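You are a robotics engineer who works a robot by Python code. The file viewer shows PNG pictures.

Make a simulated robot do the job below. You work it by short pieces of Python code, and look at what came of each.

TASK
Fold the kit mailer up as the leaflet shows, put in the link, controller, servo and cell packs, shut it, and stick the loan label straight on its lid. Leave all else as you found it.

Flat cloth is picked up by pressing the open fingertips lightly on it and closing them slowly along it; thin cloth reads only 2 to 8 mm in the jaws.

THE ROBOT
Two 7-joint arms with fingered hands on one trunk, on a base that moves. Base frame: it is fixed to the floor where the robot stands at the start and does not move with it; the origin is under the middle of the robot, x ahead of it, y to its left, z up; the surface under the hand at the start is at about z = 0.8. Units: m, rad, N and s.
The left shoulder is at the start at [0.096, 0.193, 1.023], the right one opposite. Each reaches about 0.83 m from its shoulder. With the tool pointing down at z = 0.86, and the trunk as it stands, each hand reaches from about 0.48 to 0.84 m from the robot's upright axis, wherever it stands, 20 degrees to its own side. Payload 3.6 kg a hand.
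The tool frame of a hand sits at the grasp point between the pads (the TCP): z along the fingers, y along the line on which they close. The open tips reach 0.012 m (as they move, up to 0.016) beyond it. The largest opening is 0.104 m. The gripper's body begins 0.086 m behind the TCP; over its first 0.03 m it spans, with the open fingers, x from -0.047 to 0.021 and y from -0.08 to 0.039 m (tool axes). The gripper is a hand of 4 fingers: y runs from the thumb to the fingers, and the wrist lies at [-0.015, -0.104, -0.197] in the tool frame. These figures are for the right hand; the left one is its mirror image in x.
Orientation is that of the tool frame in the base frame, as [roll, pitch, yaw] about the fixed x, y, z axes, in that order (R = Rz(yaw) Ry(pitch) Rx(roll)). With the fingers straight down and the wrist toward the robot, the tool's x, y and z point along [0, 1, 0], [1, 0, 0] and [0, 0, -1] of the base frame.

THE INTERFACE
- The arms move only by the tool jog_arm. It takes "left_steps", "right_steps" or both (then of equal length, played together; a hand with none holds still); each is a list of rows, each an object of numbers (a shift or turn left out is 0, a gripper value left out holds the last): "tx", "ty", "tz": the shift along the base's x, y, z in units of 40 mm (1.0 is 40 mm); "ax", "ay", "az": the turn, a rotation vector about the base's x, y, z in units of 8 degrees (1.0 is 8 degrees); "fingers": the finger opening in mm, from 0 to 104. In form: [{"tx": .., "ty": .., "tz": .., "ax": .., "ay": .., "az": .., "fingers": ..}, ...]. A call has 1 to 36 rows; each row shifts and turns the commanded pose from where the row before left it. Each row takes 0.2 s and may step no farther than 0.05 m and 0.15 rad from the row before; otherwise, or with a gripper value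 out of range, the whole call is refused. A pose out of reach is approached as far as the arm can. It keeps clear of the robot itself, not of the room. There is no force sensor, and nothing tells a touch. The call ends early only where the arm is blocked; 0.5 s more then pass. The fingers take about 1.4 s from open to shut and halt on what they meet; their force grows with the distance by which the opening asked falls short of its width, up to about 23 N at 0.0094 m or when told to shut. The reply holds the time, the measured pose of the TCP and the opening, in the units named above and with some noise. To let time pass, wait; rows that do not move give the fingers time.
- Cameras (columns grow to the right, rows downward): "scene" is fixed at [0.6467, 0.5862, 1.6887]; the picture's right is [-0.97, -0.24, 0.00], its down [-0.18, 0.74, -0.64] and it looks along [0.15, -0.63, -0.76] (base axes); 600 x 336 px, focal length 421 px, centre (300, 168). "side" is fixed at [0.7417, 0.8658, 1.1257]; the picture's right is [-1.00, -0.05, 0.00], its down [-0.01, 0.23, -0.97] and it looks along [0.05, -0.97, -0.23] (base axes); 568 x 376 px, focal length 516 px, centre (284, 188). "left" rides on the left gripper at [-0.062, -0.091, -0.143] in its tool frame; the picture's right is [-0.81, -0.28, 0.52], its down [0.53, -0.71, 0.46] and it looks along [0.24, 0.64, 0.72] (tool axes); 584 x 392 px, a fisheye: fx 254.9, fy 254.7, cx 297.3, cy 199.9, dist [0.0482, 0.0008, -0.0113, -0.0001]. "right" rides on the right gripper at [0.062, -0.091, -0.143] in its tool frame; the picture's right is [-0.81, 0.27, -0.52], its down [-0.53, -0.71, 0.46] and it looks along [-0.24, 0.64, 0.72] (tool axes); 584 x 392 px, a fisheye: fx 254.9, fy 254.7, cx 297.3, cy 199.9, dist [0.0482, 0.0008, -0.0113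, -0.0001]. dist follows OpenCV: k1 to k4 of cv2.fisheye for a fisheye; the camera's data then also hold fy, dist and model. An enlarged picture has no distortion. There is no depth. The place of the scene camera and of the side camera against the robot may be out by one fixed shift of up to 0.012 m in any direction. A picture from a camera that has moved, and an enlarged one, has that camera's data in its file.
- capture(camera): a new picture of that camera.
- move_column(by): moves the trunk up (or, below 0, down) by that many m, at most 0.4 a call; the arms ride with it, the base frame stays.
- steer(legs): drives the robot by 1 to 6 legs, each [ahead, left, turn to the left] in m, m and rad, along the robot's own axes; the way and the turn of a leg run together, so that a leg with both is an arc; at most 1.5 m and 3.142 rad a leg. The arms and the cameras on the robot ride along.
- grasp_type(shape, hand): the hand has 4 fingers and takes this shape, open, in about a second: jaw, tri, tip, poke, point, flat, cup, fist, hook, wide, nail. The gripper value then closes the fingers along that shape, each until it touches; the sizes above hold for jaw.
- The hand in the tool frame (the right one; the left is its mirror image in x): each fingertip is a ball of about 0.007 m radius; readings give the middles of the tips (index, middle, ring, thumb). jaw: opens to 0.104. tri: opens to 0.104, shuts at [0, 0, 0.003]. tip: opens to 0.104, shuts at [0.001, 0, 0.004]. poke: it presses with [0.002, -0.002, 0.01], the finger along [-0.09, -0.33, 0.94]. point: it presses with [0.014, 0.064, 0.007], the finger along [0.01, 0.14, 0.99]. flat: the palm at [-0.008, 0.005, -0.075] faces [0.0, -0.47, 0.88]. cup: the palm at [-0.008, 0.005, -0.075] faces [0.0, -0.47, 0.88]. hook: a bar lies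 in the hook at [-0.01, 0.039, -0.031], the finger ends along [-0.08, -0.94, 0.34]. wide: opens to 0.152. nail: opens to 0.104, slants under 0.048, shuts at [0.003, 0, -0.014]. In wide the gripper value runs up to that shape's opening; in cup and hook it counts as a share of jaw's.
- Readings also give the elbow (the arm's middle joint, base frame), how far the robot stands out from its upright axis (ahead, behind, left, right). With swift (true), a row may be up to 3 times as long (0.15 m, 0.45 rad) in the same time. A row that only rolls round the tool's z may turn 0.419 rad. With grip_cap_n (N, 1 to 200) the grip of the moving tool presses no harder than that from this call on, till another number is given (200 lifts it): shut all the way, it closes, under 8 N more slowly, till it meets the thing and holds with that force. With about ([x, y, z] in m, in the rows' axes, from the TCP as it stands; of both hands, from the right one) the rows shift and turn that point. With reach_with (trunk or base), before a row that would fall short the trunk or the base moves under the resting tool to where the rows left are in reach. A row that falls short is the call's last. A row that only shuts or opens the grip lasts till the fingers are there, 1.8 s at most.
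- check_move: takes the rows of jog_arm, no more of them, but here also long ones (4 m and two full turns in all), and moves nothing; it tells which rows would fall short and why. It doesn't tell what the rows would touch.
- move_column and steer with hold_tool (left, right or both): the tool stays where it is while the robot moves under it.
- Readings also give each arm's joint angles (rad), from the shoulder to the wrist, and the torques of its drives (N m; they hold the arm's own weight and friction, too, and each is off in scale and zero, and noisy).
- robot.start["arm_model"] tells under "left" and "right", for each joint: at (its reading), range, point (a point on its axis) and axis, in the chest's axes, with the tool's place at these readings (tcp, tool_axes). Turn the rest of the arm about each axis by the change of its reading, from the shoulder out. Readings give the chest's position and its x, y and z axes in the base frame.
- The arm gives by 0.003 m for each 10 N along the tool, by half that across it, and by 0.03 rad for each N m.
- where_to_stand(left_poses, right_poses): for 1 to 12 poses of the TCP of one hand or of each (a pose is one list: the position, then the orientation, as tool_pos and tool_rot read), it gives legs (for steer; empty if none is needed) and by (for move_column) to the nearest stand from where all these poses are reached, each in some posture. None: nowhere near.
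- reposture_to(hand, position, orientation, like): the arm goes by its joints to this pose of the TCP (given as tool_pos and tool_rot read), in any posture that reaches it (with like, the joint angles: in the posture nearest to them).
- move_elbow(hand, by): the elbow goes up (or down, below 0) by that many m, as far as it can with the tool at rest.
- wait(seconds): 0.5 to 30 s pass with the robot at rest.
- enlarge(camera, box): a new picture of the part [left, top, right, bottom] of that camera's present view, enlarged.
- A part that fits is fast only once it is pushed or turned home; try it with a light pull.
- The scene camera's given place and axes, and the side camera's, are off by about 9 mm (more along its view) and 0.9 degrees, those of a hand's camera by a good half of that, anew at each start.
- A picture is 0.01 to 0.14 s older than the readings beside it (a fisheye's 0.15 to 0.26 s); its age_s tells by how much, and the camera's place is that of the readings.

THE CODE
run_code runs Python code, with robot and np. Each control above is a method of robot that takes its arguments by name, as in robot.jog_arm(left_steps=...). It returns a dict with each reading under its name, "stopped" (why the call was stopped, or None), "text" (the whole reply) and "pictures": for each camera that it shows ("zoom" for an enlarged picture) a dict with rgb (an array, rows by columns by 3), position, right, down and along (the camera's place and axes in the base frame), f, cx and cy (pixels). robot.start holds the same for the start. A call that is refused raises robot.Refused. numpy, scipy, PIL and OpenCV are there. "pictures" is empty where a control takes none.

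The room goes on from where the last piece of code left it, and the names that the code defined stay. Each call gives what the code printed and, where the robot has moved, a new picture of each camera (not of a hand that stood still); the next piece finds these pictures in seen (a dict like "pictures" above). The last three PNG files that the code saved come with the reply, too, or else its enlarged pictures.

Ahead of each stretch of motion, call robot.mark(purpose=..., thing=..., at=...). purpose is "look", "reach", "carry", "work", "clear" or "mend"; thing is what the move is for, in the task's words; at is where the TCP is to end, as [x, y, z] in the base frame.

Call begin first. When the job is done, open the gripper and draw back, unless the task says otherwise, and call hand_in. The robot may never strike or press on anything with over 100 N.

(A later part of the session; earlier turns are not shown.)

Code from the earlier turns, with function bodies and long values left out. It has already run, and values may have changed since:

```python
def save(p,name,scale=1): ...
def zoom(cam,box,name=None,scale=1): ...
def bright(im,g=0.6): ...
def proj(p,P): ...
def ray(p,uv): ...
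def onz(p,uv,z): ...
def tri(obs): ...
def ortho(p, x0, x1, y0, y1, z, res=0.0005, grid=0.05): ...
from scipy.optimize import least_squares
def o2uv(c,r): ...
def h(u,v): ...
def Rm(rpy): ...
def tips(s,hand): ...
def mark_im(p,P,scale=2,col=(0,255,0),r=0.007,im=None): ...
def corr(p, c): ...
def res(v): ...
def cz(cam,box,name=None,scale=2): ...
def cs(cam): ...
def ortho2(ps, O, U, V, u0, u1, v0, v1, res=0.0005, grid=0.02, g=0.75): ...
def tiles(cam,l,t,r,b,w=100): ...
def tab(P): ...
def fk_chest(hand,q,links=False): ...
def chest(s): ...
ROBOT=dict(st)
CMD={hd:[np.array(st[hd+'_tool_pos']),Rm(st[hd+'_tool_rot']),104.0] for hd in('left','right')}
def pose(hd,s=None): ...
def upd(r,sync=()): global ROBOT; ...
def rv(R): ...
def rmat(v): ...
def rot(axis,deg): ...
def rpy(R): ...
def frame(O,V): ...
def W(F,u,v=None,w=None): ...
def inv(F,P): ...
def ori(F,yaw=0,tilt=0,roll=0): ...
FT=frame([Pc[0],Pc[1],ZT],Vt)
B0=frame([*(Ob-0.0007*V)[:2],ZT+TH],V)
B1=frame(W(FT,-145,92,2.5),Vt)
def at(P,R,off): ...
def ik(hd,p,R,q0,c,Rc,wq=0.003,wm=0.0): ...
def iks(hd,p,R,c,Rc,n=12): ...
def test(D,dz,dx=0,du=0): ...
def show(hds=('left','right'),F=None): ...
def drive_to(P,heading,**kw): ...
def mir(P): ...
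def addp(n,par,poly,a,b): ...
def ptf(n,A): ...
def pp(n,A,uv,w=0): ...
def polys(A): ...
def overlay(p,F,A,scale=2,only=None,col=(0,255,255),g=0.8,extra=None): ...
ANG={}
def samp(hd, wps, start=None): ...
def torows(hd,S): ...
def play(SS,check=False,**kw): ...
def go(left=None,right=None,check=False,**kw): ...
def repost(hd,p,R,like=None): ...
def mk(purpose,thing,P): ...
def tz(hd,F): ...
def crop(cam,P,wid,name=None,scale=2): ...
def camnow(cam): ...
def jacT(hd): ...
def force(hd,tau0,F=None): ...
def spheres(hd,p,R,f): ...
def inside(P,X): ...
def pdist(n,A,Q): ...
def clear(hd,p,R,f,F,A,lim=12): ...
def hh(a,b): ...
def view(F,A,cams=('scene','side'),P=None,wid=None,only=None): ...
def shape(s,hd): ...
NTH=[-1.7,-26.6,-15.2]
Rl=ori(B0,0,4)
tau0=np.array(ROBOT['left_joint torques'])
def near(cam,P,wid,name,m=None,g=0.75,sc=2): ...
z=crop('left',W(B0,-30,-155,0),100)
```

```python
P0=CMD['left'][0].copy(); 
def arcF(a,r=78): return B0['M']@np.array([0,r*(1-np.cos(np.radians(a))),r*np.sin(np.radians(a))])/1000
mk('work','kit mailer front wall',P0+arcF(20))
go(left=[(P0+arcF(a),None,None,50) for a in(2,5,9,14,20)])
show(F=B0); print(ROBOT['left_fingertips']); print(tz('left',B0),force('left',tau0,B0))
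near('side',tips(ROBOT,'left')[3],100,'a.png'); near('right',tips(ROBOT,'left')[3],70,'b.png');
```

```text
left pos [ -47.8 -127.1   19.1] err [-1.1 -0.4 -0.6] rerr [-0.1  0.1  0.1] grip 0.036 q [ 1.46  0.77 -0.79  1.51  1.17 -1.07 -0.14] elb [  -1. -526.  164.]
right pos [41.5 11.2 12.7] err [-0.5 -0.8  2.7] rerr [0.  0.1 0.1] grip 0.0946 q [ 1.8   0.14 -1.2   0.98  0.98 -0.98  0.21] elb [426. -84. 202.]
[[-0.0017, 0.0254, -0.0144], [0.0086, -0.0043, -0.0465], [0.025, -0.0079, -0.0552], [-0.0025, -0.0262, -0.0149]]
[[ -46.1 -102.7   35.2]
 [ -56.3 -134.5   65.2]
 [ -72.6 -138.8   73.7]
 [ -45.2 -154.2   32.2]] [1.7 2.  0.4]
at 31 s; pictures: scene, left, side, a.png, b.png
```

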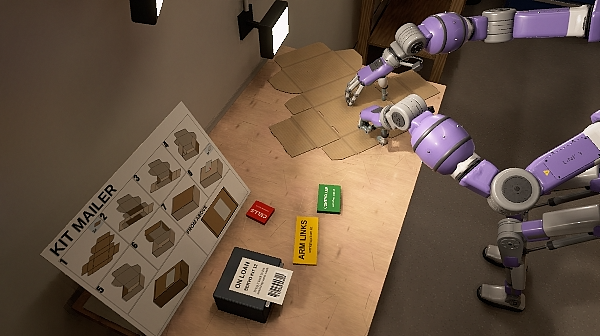

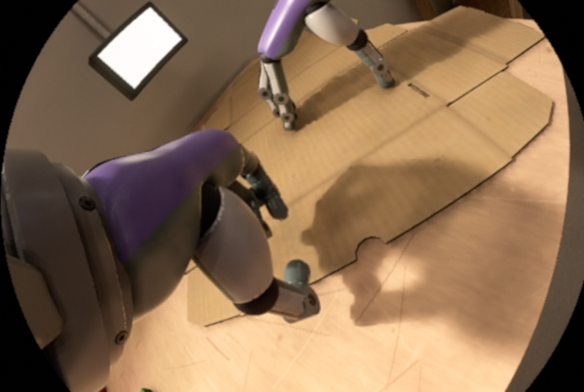

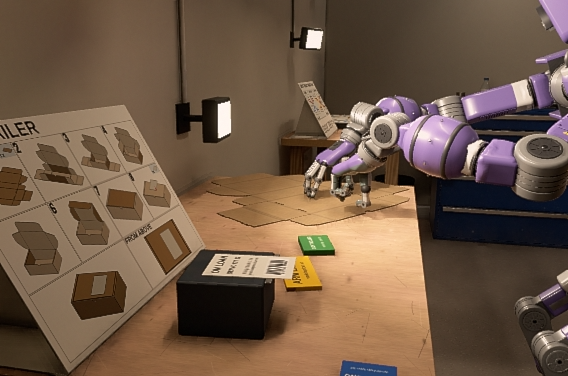

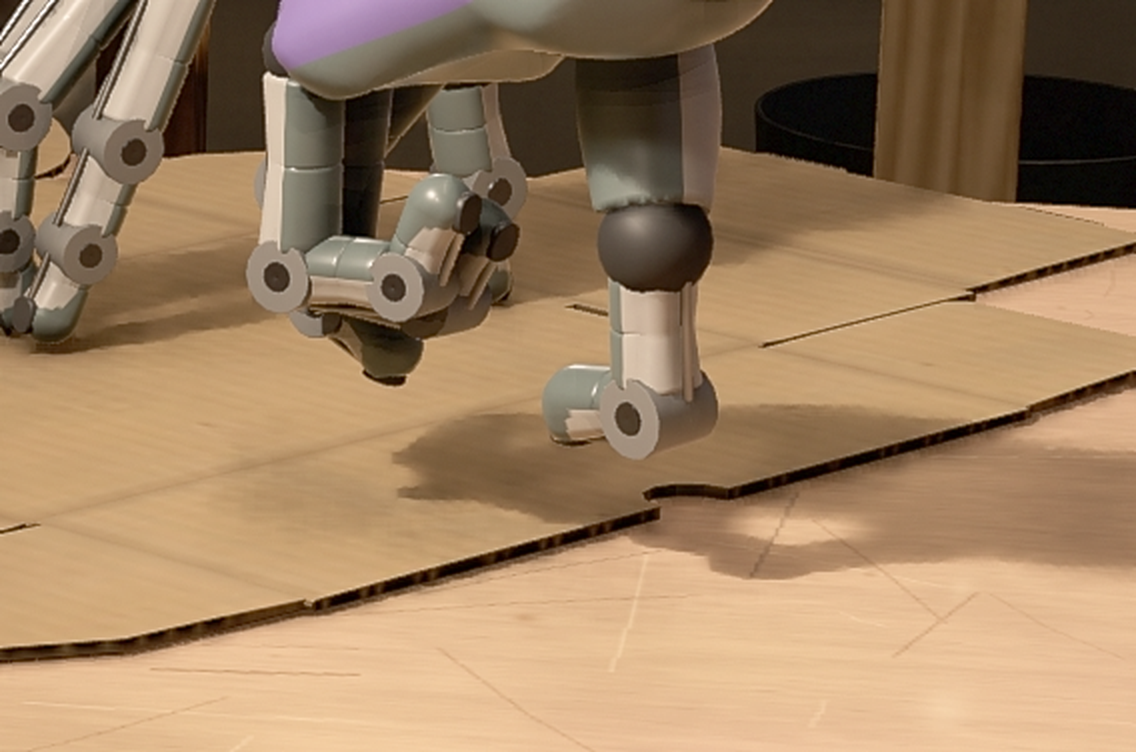

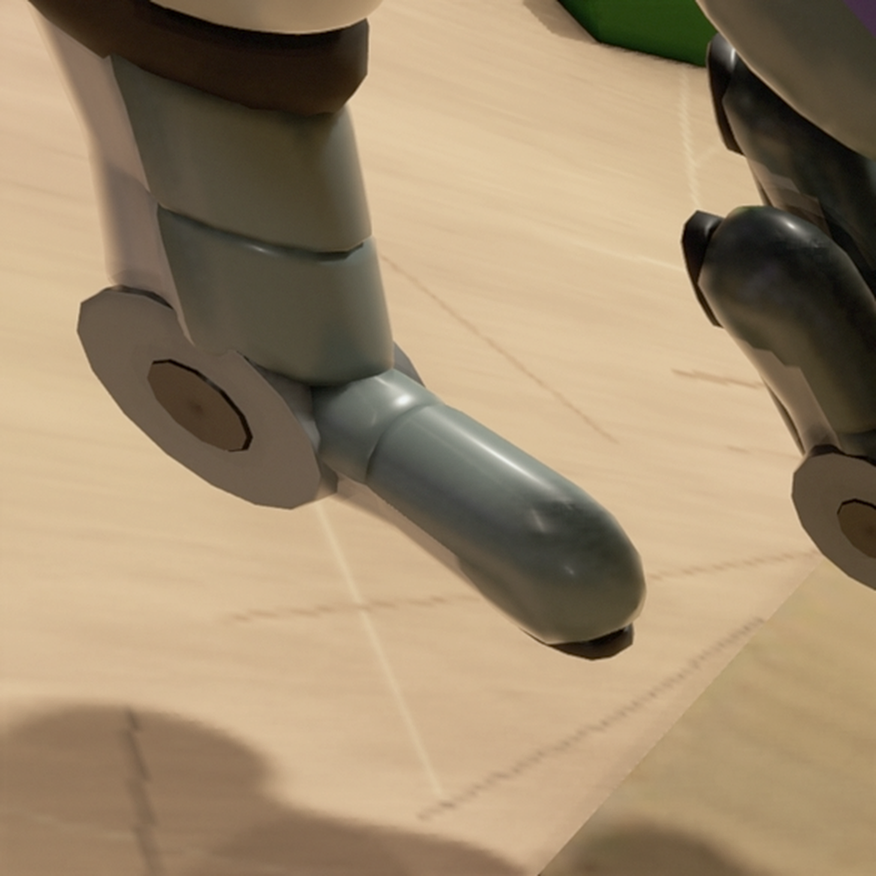

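```python
mk('mend','kit mailer',W(B0,25,0,-5))
go(right=[(W(B0,28,0,22),ori(B0,60,0),None,12,5)],left=[(W(B0,-70,-170,70),ori(B0,10,15),None,25,6)])
shape('wide','right'); print(ROBOT['right_fingertips'],ROBOT['right_grip_width'])
show(F=B0); print(tz('right',B0))
near('side',pose('right')[0]+[0,0,0.02],130,'a.png');
```

```text
[[0.0063, 0.0825, -0.0135], [-0.0112, 0.0807, -0.0109], [-0.0281, 0.0792, -0.0133], [0.0009, -0.0826, -0.0141]] 0.1497
left pos [ -73.4 -170.5   68.4] err [-3.4 -0.5 -1.6] rerr [0.  0.1 0.1] grip 0.0357 q [ 1.3   1.   -0.64  1.78  1.1  -0.91  0.1 ] elb [  -6. -602.  176.]
right pos [28.7 -0.4 23.8] err [ 0.7 -0.4  1.8] rerr [-0.2  0.2  0.2] grip 0.1497 q [ 1.83  0.08 -1.22  0.98  0.85 -1.06  0.47] elb [410. -97. 210.]
[[-45.9  35.2  37.5]
 [-35.7  49.4  34.8]
 [-26.   63.4  37.1]
 [100.  -42.2  37.8]]
at 33 s; pictures: scene, right, left, side, a.png
```

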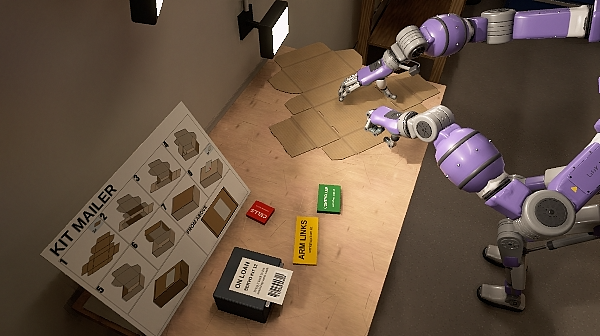

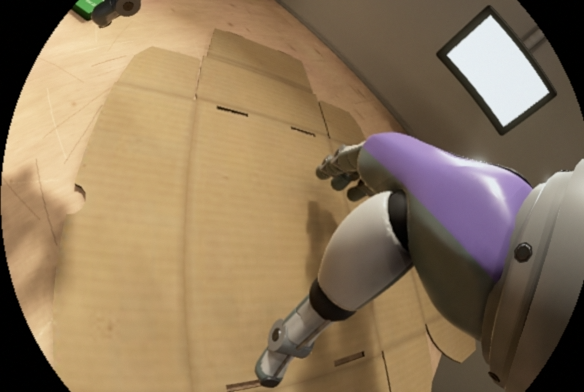

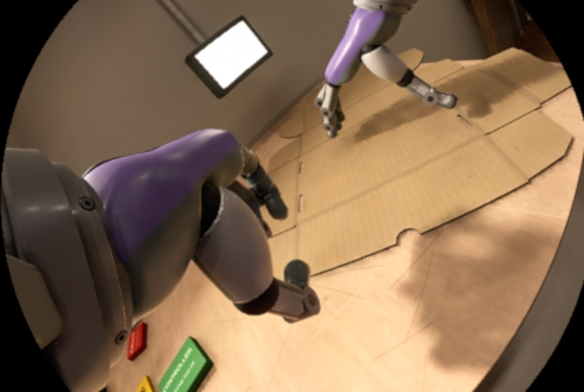

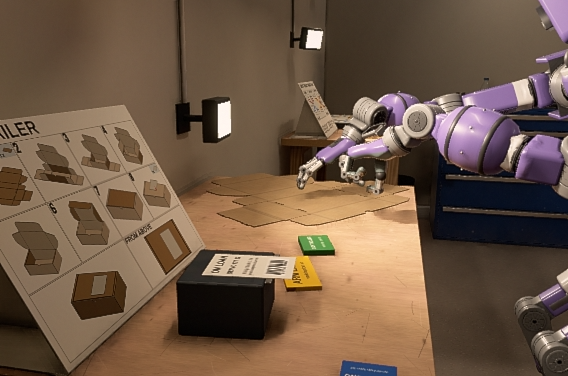

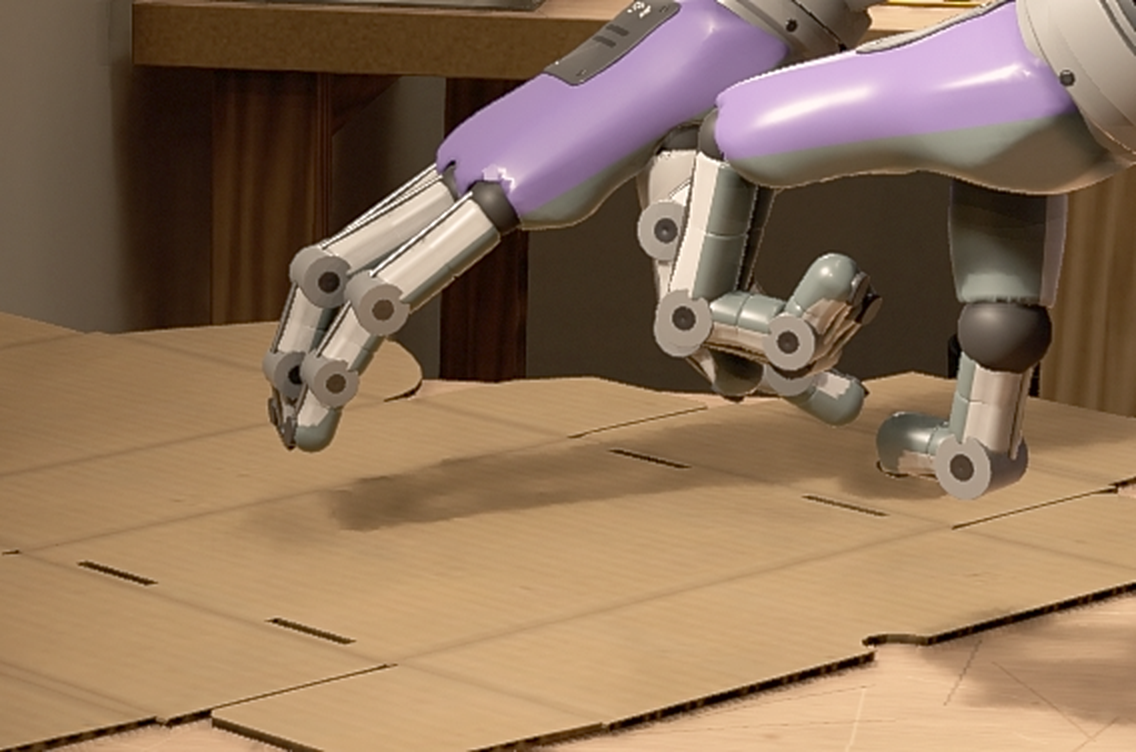

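```python
def Fint(Fa,Fb,t):
    d=rv(Fb['M']@Fa['M'].T); return dict(O=Fa['O']+(Fb['O']-Fa['O'])*t,M=rmat(d*t)@Fa['M'])
def grel(F): return (W(F,25,0,-6),ori(F,60,0.5,-22))
tau0=np.array(ROBOT['right_joint torques'])
mk('carry','kit mailer',grel(B1)[0])
go(right=[(W(B0,25,0,4),ori(B0,60,0.5,-22),None,12,6),grel(B0)+(None,5)])
show(['right'],F=B0); print(tz('right',B0),force('right',tau0,B0))
go(right=[grel(Fint(B0,B1,0.25))+(None,10,3)])
show(['right'],F=B0)
z=crop('scene',W(B0,0,60,0),220); save(overlay(z,Fint(B0,B1,0.25),ANG),'a.png')
near('side',pose('right')[0]+[0,0,0.02],130,'b.png');
```

```text
right pos [24.3 -0.9 -4.8] err [-0.7 -0.9  1.2] rerr [-0.1  0.3  0.2] grip 0.1516 q [ 1.86 -0.07 -1.49  0.89  0.61 -1.11  0.61] elb [ 374. -127.  218.]
[[-52.7  31.6   8.4]
 [-45.2  44.3  12.5]
 [-38.9  57.9  22.8]
 [ 92.5 -47.5   9.1]] [ 1.1  0.9 -3.9]
right pos [ 60.9 -13.1  -5.6] err [-1.3 -0.6  0.4] rerr [ 0.2  0.  -0.3] grip 0.1521 q [ 1.84  0.14 -1.5   1.25  0.6  -1.14  0.59] elb [426. -89. 208.]
at 36 s; pictures: scene, right, side, a.png, b.png
```

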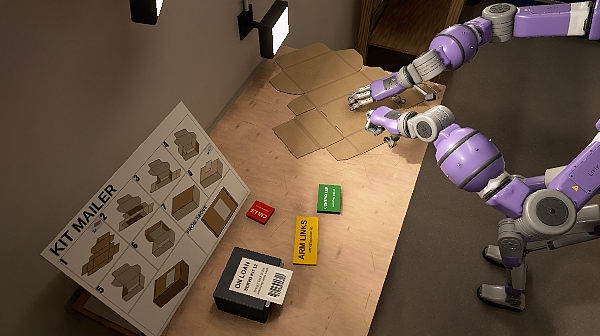

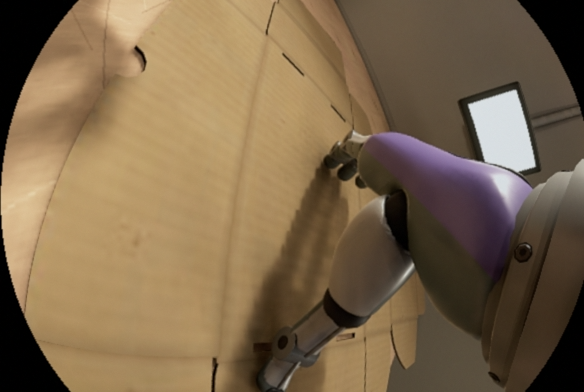

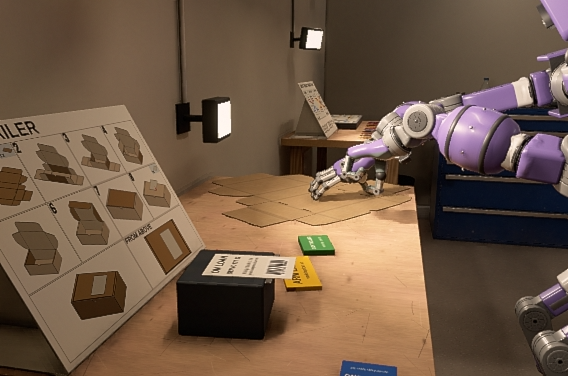

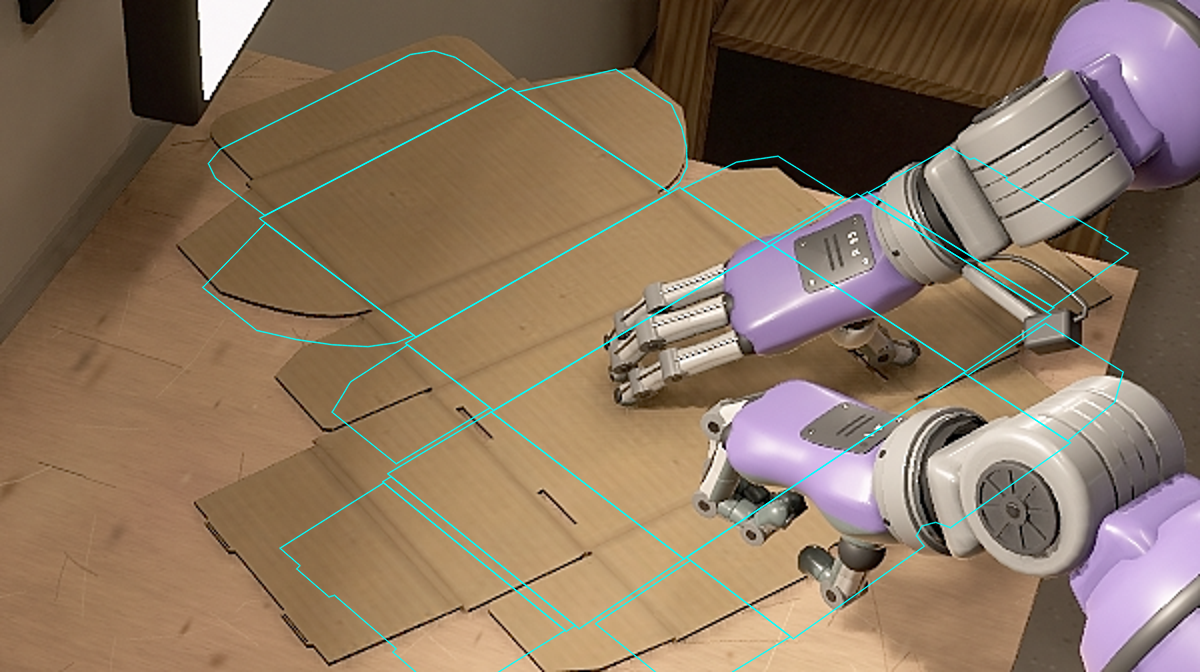

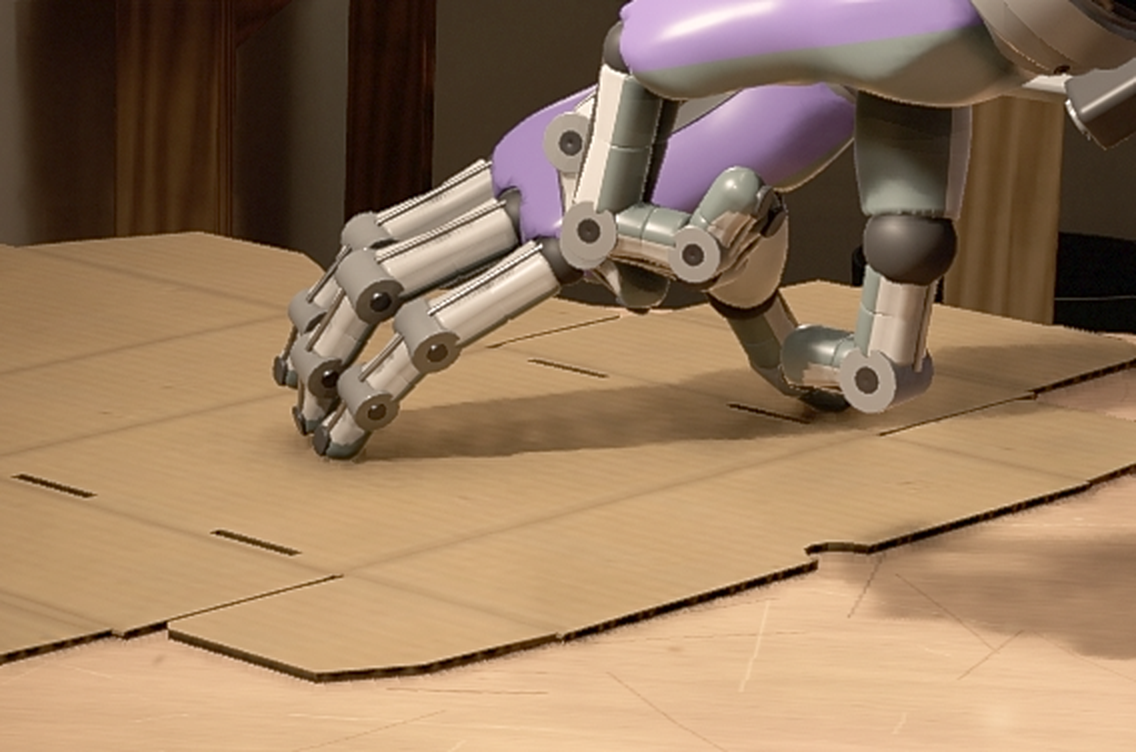

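```python
def fit(obs,F,A,free=(),pose_free=True,verbose=True):
    # obs: (pic,panel,(u,v),(px,py) in the 2x picture)
    def unpack(x):
        G=dict(O=F['O']+F['M']@[x[0]/1000,x[1]/1000,0],M=rot([0,0,1],x[2])@F['M']) if pose_free else F
        B=dict(A); 
        for i,n in enumerate(free): B[n]=x[3+i]
        return G,B
    def f(x):
        G,B=unpack(x); r=[]
        for p,n,uv,px in obs:
            X=W(G,pp(n,B,uv)); r+=list((proj(p,X)-h(*px))*np.linalg.norm(X-p['position'])/p['f']*1000)
        return np.r_[r,x[:3]*0.01]
    s=least_squares(f,np.r_[0,0,0,[A.get(n,0) for n in free]].astype(float)); G,B=unpack(s.x)
    if verbose: print('fit',s.x.round(1),'res mm',s.fun[:-3].round(1),'table',inv(FT,G['O']).round(1),round(float(np.degrees(rv(G['M']@FT['M'].T)[2])),1))
    return G,B
BX,_=fit([(z,'base',(-280,-71),(330,662)),(z,'base',(-280,71),(194,503)),(z,'base',(-176,272),(178,246)),(z,'base',(280,-71),(1110,296)),(z,'base',(-118,-77),(591,552))],B0,ANG)
print(inv(BX,tips(ROBOT,'right')).round(1))
def relto(F,p,R): return inv(F,p),F['M'].T@R
pr,Rr=relto(BX,CMD['right'][0],CMD['right'][1]); pr[2]=-11
def grel(F): return (W(F,pr),F['M']@Rr)
go(right=[grel(BX)+(None,4)]); show(['right'],F=BX)
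BX0=BX
go(right=[grel(Fint(BX0,B1,0.3))+(None,10,3)]); show(['right'],F=BX); print(tz('right',Fint(BX0,B1,0.3)))
z=crop('scene',W(B0,0,40,0),220); save(overlay(z,Fint(BX0,B1,0.3),ANG),'a.png')
```

```text
fit [ 8.2 -1.   0.9] res mm [ 0.2  1.4 -0.  -0.3 -0.6 -0.4  1.8 -1.5 -1.5  0.1] table [-222.6  226.9    2.5] -34.7
[[-28.3   8.8   6.9]
 [-22.3  22.7  11.6]
 [-17.9  36.9  22. ]
 [127.5 -50.2   8.2]]
right pos [ 51.  -13.8  -4.3] err [-2.7 -1.4  6.7] rerr [0.2 0.3 0.1] grip 0.1522 q [ 1.84  0.14 -1.5   1.24  0.6  -1.13  0.58] elb [415. -94. 209.]
right pos [ 93.4 -23.9  -5.2] err [-3.8 -1.4  5.8] rerr [-0.   0.5 -0.2] grip 0.1522 q [ 1.85  0.34 -1.54  1.53  0.65 -1.07  0.51] elb [470. -64. 212.]
[[-31.1   7.2   7.7]
 [-25.   22.4  12.5]
 [-20.5  36.7  22.9]
 [124.4 -50.9   7.6]]
at 38 s; pictures: scene, right, side, a.png
```

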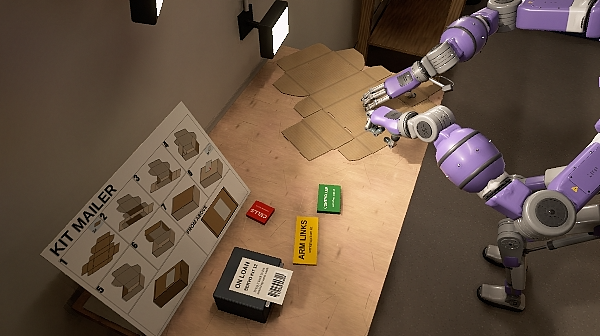

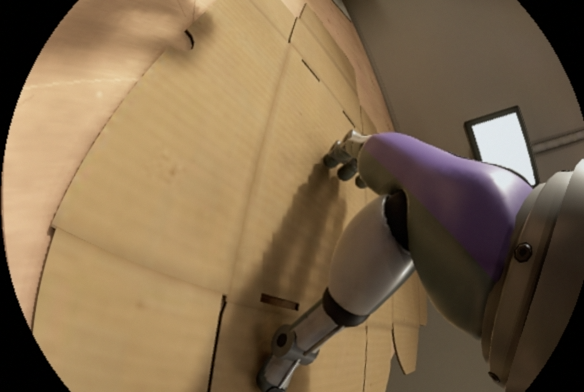

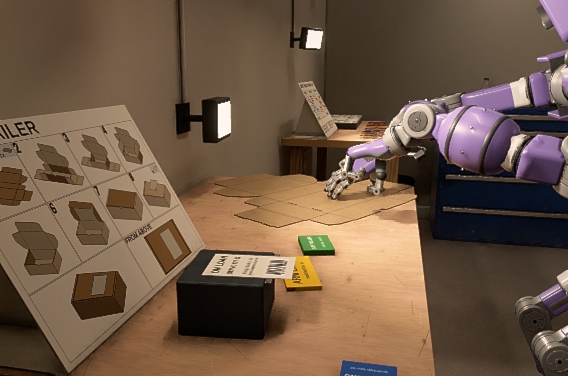

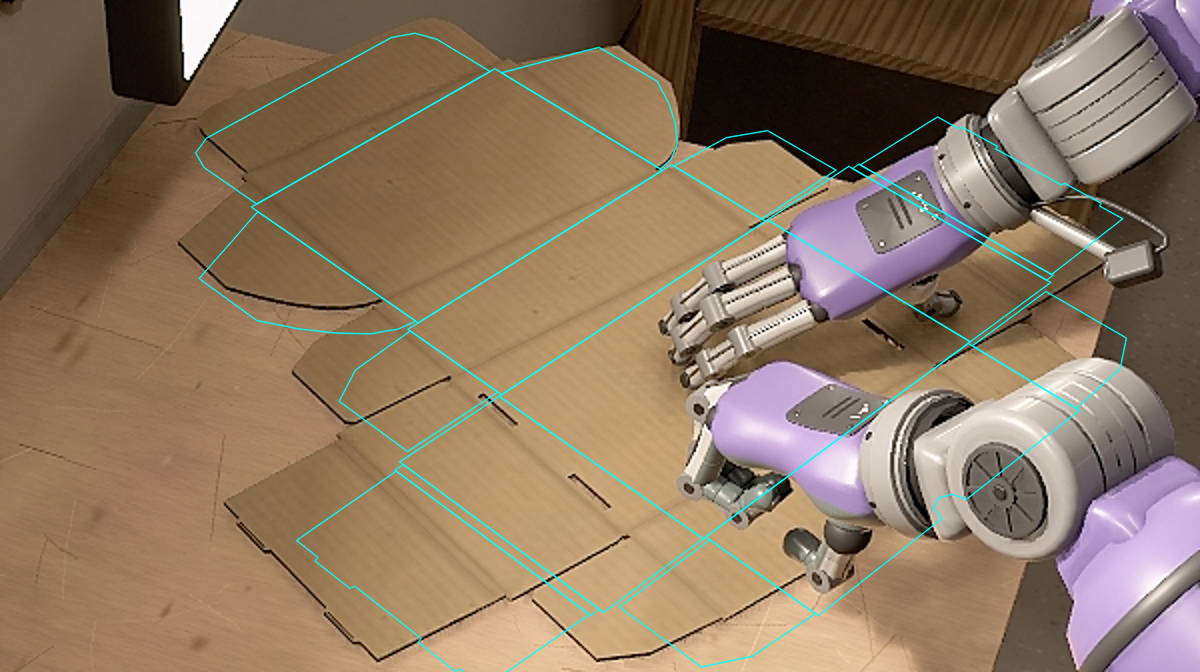

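```python
BX,_=fit([(z,'base',(-280,-71),(378,659)),(z,'base',(-280,71),(224,501)),(z,'base',(-176,272),(178,243)),(z,'base',(-118,77),(450,378)),(z,'base',(-118,-77),(629,536)),(z,'base',(107.5,302),(507,60))],BX,ANG)
print(tz('right',BX))
WTH=[0,-82.6,-14.1]
def lrel(F,w): 
    R=ori(F,-10,10); return (at(W(F,-140,-45,w),R,WTH),R)
pr,Rr=relto(BX,CMD['right'][0],CMD['right'][1])
for t in(0,.5,1):
    F=Fint(BX,B1,t); print(hh(lrel(F,5)+(152,),grel(F)+(152,)),inv(B1,lrel(F,5)[0]).round())
mk('mend','kit mailer',lrel(BX,5)[0])
shape('wide','left'); print(ROBOT['left_fingertips'])
go(left=[lrel(BX,30),lrel(BX,5)]+[lrel(Fint(BX,B1,t),5) for t in(.25,.5,.75,1)],check=True)
```

```text
fit [19.6 -8.   3.7] res mm [ 1.1  0.9 -0.1  0.8 -0.3 -0.5  0.1  0.5 -1.5 -0.9  0.7 -0.8] table [-211.   209.1    2.5] -30.9
[[-10.   -9.9   7.7]
 [ -5.7   5.9  12.5]
 [ -2.9  20.6  22.9]
 [151.2 -49.6   7.6]]
cam/palm:113 [-154.  214.    5.]
cam/palm:113 [-144.  128.    5.]
cam/palm:113 [-125.   38.    5.]
[[-0.0057, 0.0825, -0.014], [0.0107, 0.0763, -0.0095], [0.029, 0.077, -0.0128], [0.0028, -0.0809, -0.0117]]
left 15 rows: left hand would fall short: row 6, 7 (row 6: the arm is stretched; short by 0.011 m and 0.017 rad; another posture of the arm reaches the last pose; with reach_with the robot looks for a place from which the rows are in reach)
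left fingertips at the last pose, as now bent (base frame): [[0.688, -0.403, 0.833], [0.69, -0.385, 0.828], [0.695, -0.368, 0.831], [0.54, -0.343, 0.803]]
at 39 s; pictures: scene, left, side
```

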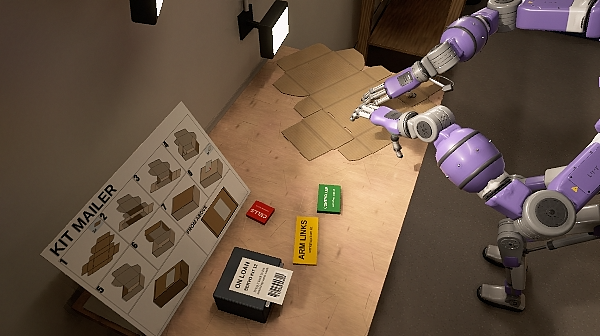

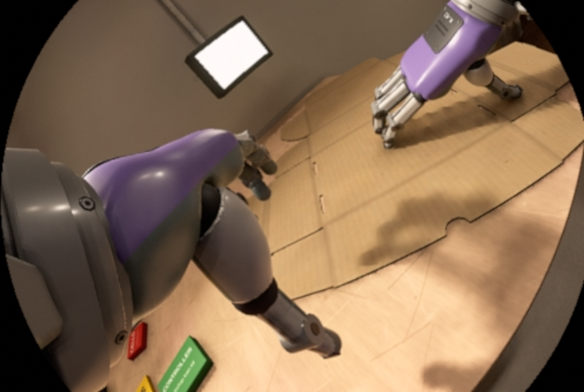

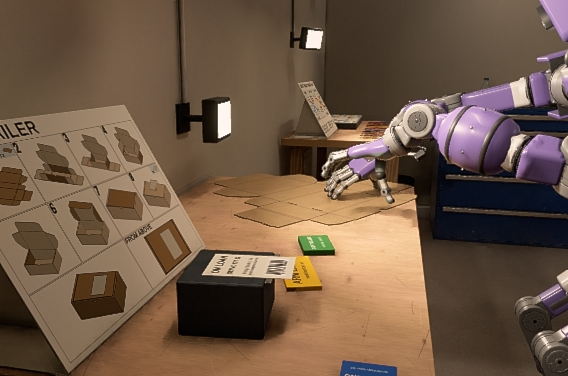

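```python
def lrel(F,w): 
    R=ori(F,0,10); return (at(W(F,-105,-55,w),R,[2,-81.5,-13]),R)
def rrel(F,w): 
    R=ori(F,35,10); return (at(W(F,95,-50,w),R,WTH),R)
for t in(0,.5,1):
    F=Fint(BX,B1,t); print(hh(lrel(F,5)+(152,),rrel(F,5)+(152,)))
WL=[lrel(BX,30)+(None,22,6),lrel(BX,5)+(None,9)]
WR=[(CMD['right'][0]+[0,0,0.02],None,None,20),rrel(BX,24)+(None,20,7),rrel(BX,5)+(None,9)]
SL=samp('left',WL); SR=samp('right',WR)
print([hh(SL[min(i,len(SL)-1)],SR[min(i,len(SR)-1)]) for i in range(max(len(SL),len(SR)))])
go(left=WL+[lrel(Fint(BX,B1,t),5) for t in(.25,.5,.75,1)],right=WR+[rrel(Fint(BX,B1,t),5) for t in(.25,.5,.75,1)],check=True)
```

```text
cam/cam:58
cam/cam:58
cam/cam:58
['idx/mid:116', 'idx/mid:109', 'idx/idx:100', 'idx/idx:92', 'idx/idx:85', 'idx/idx:80', 'cam/cam:71', 'cam/cam:59', 'cam/cam:60', 'cam/cam:60', 'cam/cam:59', 'cam/cam:58']
left 20 rows: every row is in reach
left fingertips at the last pose, as now bent (base frame): [[0.679, -0.41, 0.834], [0.678, -0.393, 0.829], [0.68, -0.375, 0.832], [0.522, -0.377, 0.804]]
right 20 rows: every row is in reach
right fingertips at the last pose, as now bent (base frame): [[0.639, -0.499, 0.834], [0.647, -0.514, 0.833], [0.655, -0.529, 0.837], [0.494, -0.577, 0.806]]
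at 39 s; pictures: scene, side
```

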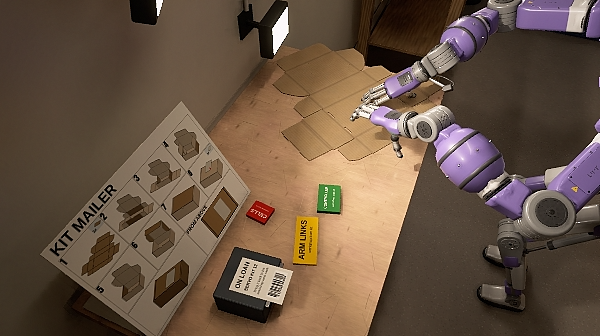

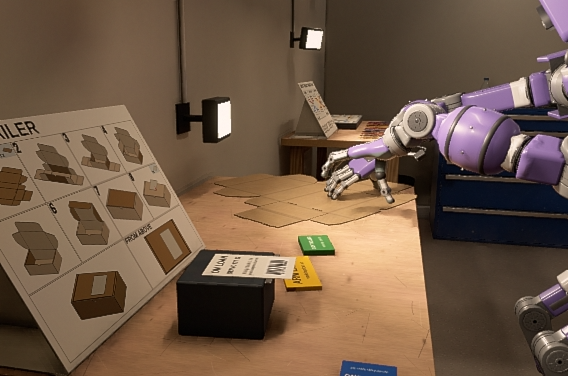

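```python
go(left=WL,right=WR); show(F=BX); print(tz('left',BX)[3],tz('right',BX)[3])
mk('carry','kit mailer',rrel(B1,5)[0])
BX0=BX
ts=np.linspace(0,1,13)[1:]
go(left=[lrel(Fint(BX0,B1,t),4) for t in ts],right=[rrel(Fint(BX0,B1,t),4) for t in ts]); show()
z=crop('scene',W(B1,0,60,0),240); save(overlay(z,B1,ANG),'a.png')
z2=crop('side',W(B1,0,60,0),240); save(overlay(z2,B1,ANG),'b.png')
```

```text
left pos [-102.2   29.1    7.5] err [0.8 1.6 1.2] rerr [-0.5  0.1  0.1] grip 0.1514 q [ 1.7   0.32 -0.81  0.75  1.13 -0.86 -0.4 ] elb [  -9. -375.  185.]
right pos [47.5 18.1  8.4] err [ 0.5 -0.5  2.9] rerr [-0.5 -0.1 -0.4] grip 0.1521 q [ 1.74  0.25 -1.33  1.36  0.45 -1.19  1.12] elb [ 425. -103.  184.]
[-101.6  -56.4   10.2] [ 95.  -52.9  10.1]
left pos [-104.1   29.6    8.2] err [-1.1  2.1  2.9] rerr [-0.5  0.3  0.1] grip 0.1509 q [ 1.3   0.55 -0.86  1.89  0.29 -1.41  0.9 ] elb [-333. -284.  105.]
right pos [46.3 18.4  7.8] err [-0.6 -0.3  3.3] rerr [-0.2 -0.3 -0.2] grip 0.152 q [ 1.74  0.71 -1.41  1.82  0.77 -0.85  0.68] elb [ 380. -239.  203.]
at 44 s; pictures: scene, right, left, side, a.png, b.png
```

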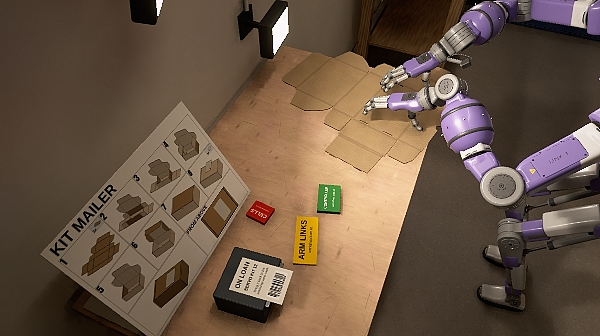

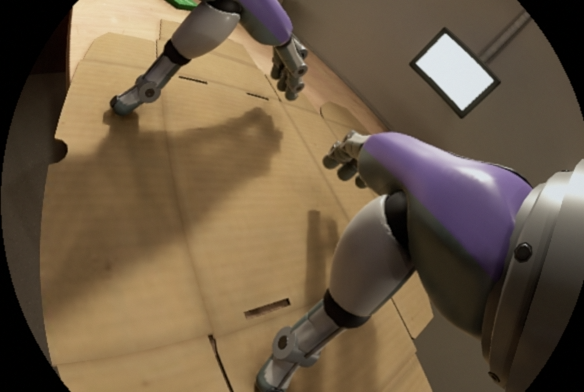

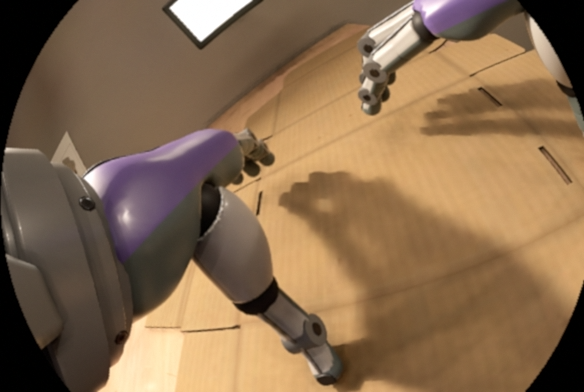

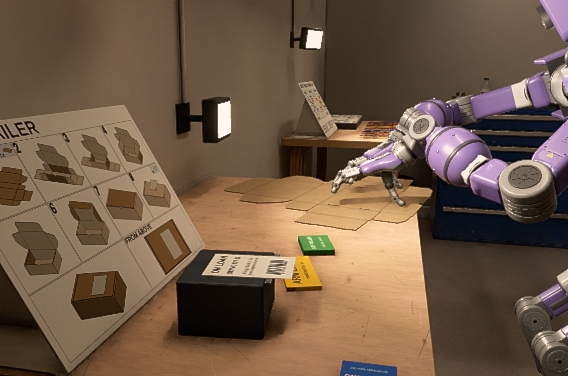

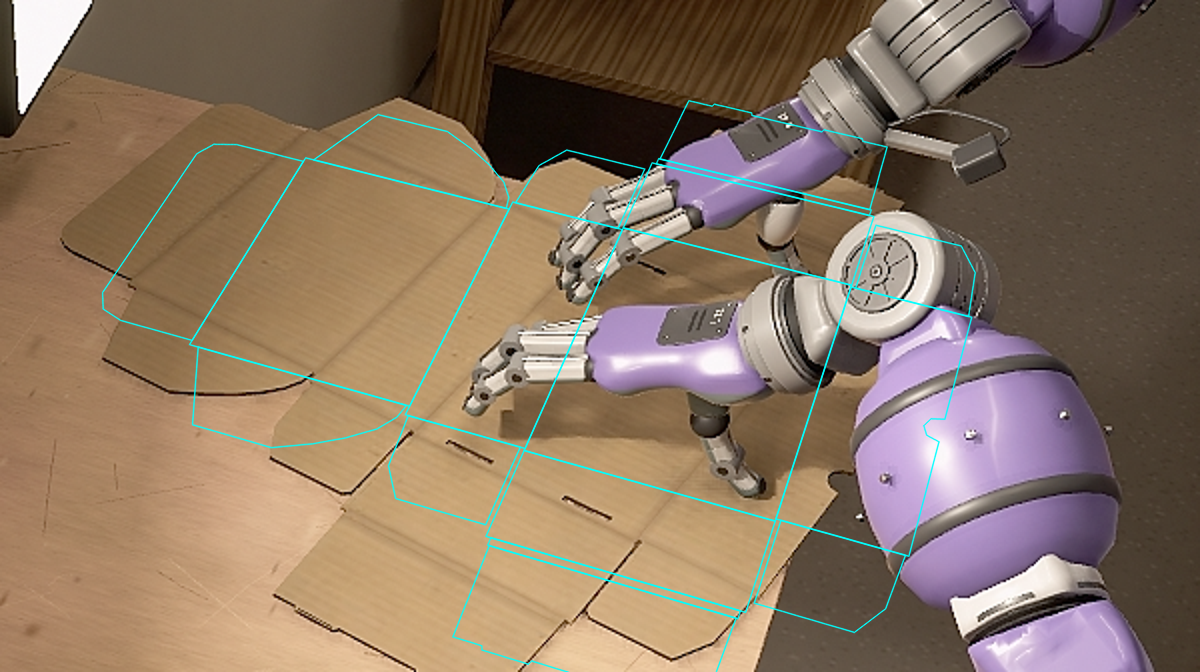

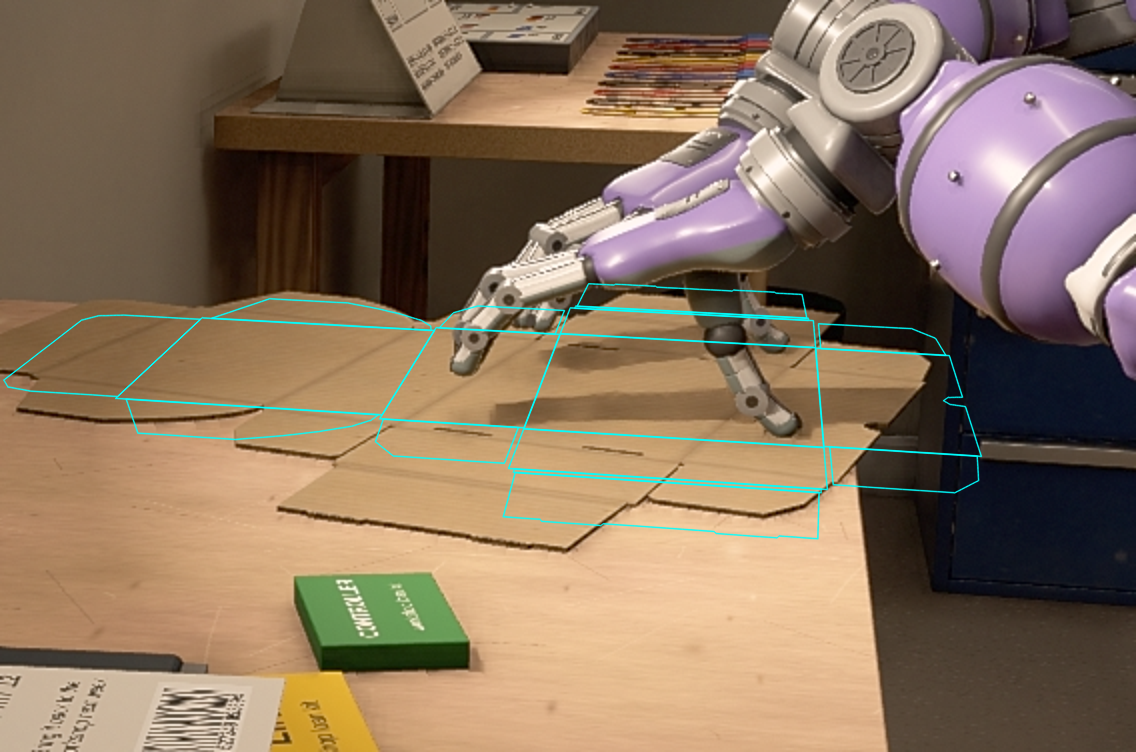

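```python
BX,_=fit([(z,'base',(-280,71),(274,595)),(z,'base',(-176,272),(103,358)),(z,'base',(-118,77),(412,432)),(z,'base',(-118,-77),(640,541)),(z,'base',(-188,-137),(671,658)),(z,'base',(176,272),(397,98)),(z2,'base',(-280,-71),(566,548)),(z2,'base',(-280,71),(278,507))],B1,ANG)
print(tz('left',BX)[3],tz('right',BX)[3])
for n,uv in [('FL',(-116,-77)),('FR',(116,-77)),('Fedge-L',(-116,-155)),('Fedge 0',(0,-155)),('Fedge-R',(116,-155)),('BR',(116,77)),('earBR',(188,136)),('dR',(176,220)),('dR2',(176,272)),('IRf',(280,-71)),('IRb',(280,71)),('ILf',(-280,-71)),('ILb',(-280,71))]: print(n,inv(FT,W(BX,*uv,0)).round())
z=crop('scene',W(BX,0,60,0),240); save(overlay(z,BX,ANG),'a.png')
z2=crop('side',W(BX,100,0,0),160); save(overlay(z2,BX,ANG),'b.png')
```

```text
fit [-33.2  41.8 -13.4] res mm [-0.6 -0.7  0.1  0.1  0.5  0.7 -2.  -0.4  1.4  0.6  0.2 -0.5  1.   0.2
 -0.4 -0.4] table [-178.2  133.8    2.5] -13.4
[ -45.5 -111.9    9.7] [146.4 -61.1   8.1]
FL [-309.   86.    2.]
FR [-83.  32.   2.]
Fedge-L [-327.   10.    2.]
Fedge 0 [-214.  -17.    2.]
Fedge-R [-101.  -44.    2.]
BR [-48. 182.   2.]
earBR [ 36. 222.   2.]
dR [ 44. 307.   2.]
dR2 [ 56. 358.   2.]
IRf [78. -0.  2.]
IRb [111. 138.   2.]
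ILf [-467.  130.    2.]
ILb [-434.  268.    2.]
at 44 s; pictures: a.png, b.png
```

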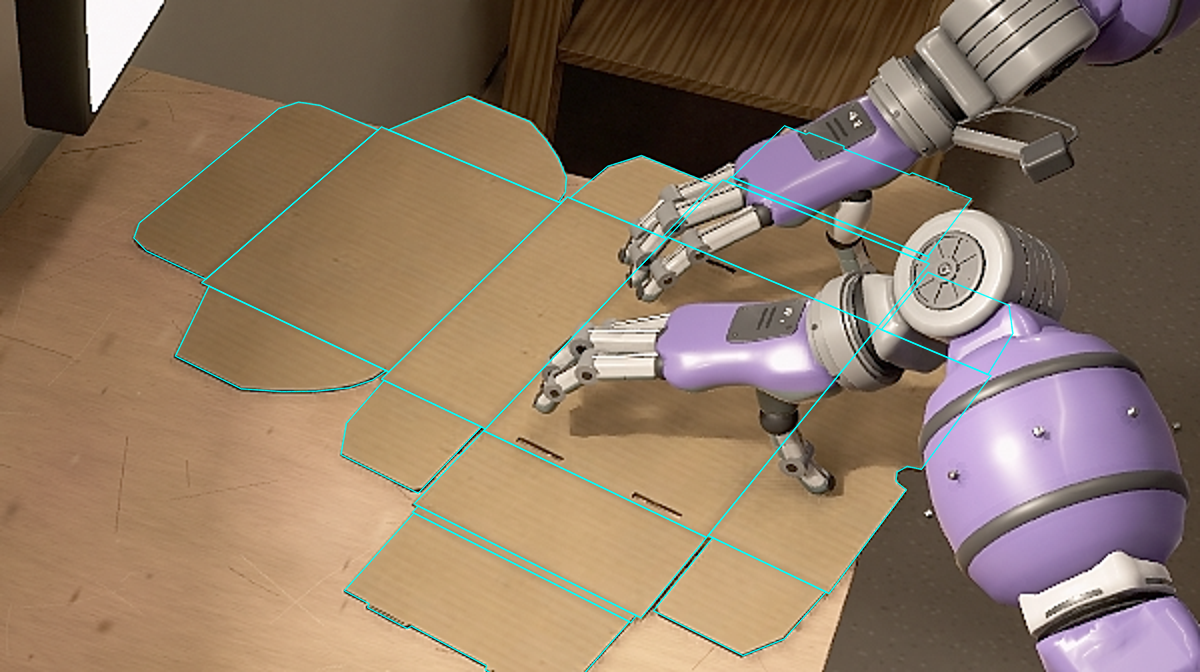

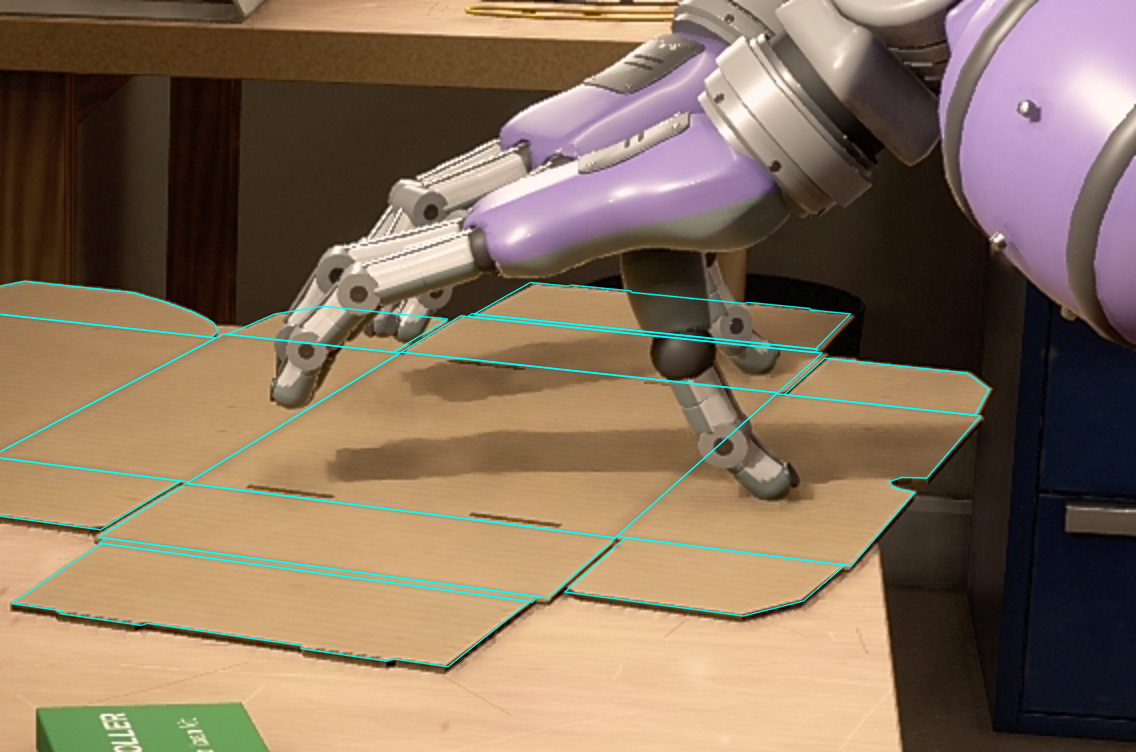

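```python
def thumb(f): return [0,-(f/2+7.5),2.5]
def wallF(a,u,rho=66,n=11.5):
    a=np.radians(a); return [u,-77-rho*np.cos(a)-n*np.sin(a),rho*np.sin(a)-n*np.cos(a)]
def rF(a,tilt,u=85,yaw=20,f=50,F=None,**k):
    F=F or BX; R=ori(F,yaw,tilt); return (at(W(F,wallF(a,u,**k)),R,thumb(f)),R,f)
LH=(W(BX,-22,22,8.5),ori(BX,-80,1.5),104)
FP=[(-12,50),(0,50),(15,48),(30,45),(45,41),(60,37),(75,32),(90,27),(105,22),(120,18),(135,14)]
for a,t in FP: print(a,clear('right',*rF(a,t),BX,{'F':max(a,0)}),'|',hh(LH,rF(a,t)),'|',clear('left',*LH,BX,{'F':max(a,0)},15))
R=ori(BX,20,50); Rpre=(at(W(BX,85,-185,-20),R,thumb(50)),R,50)
WR=[(W(BX,70,-60,50),ori(BX,28,20),100),(at(W(BX,85,-195,20),R,thumb(50)),R,50),Rpre]
go(right=WR+[rF(a,t) for a,t in FP],check=True)
WL=[(CMD['left'][0]+[0,0,0.03],None,None),(W(BX,-22,22,35),LH[1],104),LH+(9,)]
go(left=WL,check=True)
```

```text
-12 thumb-F:-2 thumb-table:12 | idx/mid:112 | idx-base:-2 mid-base:-2 ring-base:2 thumb-base:-5 ring-B:11 thumb-table:-2
0 thumb-F:-9 | idx/mid:116 | idx-base:-2 mid-base:-2 ring-base:2 thumb-base:-5 ring-B:11 thumb-table:-2
15 thumb-F:-6 | idx/mid:115 | idx-base:-2 mid-base:-2 ring-base:2 thumb-base:-5 ring-B:11 thumb-table:-2
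30 thumb-F:-3 | idx/idx:110 | idx-base:-2 mid-base:-2 ring-base:2 thumb-base:-5 ring-B:11 thumb-table:-2
45 thumb-F:-1 | idx/idx:100 | idx-base:-2 mid-base:-2 ring-base:2 thumb-base:-5 ring-B:11 thumb-table:-2
60 thumb-F:0 | idx/idx:87 | idx-base:-2 mid-base:-2 ring-base:2 thumb-base:-5 ring-B:11 thumb-table:-2
75 thumb-F:0 | idx/idx:72 | idx-base:-2 mid-base:-2 ring-base:2 thumb-base:-5 ring-B:11 thumb-table:-2
90 thumb-F:1 | idx/idx:56 | idx-base:-2 mid-base:-2 ring-base:2 thumb-base:-5 ring-B:11 thumb-table:-2
105 thumb-F:1 | idx/idx:41 | idx-base:-2 mid-base:-2 ring-base:2 thumb-base:-5 ring-B:11 thumb-table:-2
120 thumb-F:2 | idx/idx:29 | idx-base:-2 mid-base:-2 ring-base:2 thumb-base:-5 ring-B:11 thumb-table:-2
135 thumb-F:2 | idx/idx:20 | idx-base:-2 mid-base:-2 ring-base:2 thumb-base:-5 ring-B:11 thumb-table:-2
right 23 rows: every row is in reach
right fingertips at the last pose, as now bent (base frame): [[0.647, -0.526, 0.899], [0.646, -0.543, 0.898], [0.645, -0.56, 0.902], [0.484, -0.525, 0.86]]
left 17 rows: every row is in reach
left fingertips at the last pose, as now bent (base frame): [[0.612, -0.53, 0.825], [0.629, -0.535, 0.824], [0.645, -0.539, 0.828], [0.652, -0.369, 0.821]]
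at 44 s; pictures: scene, side
```

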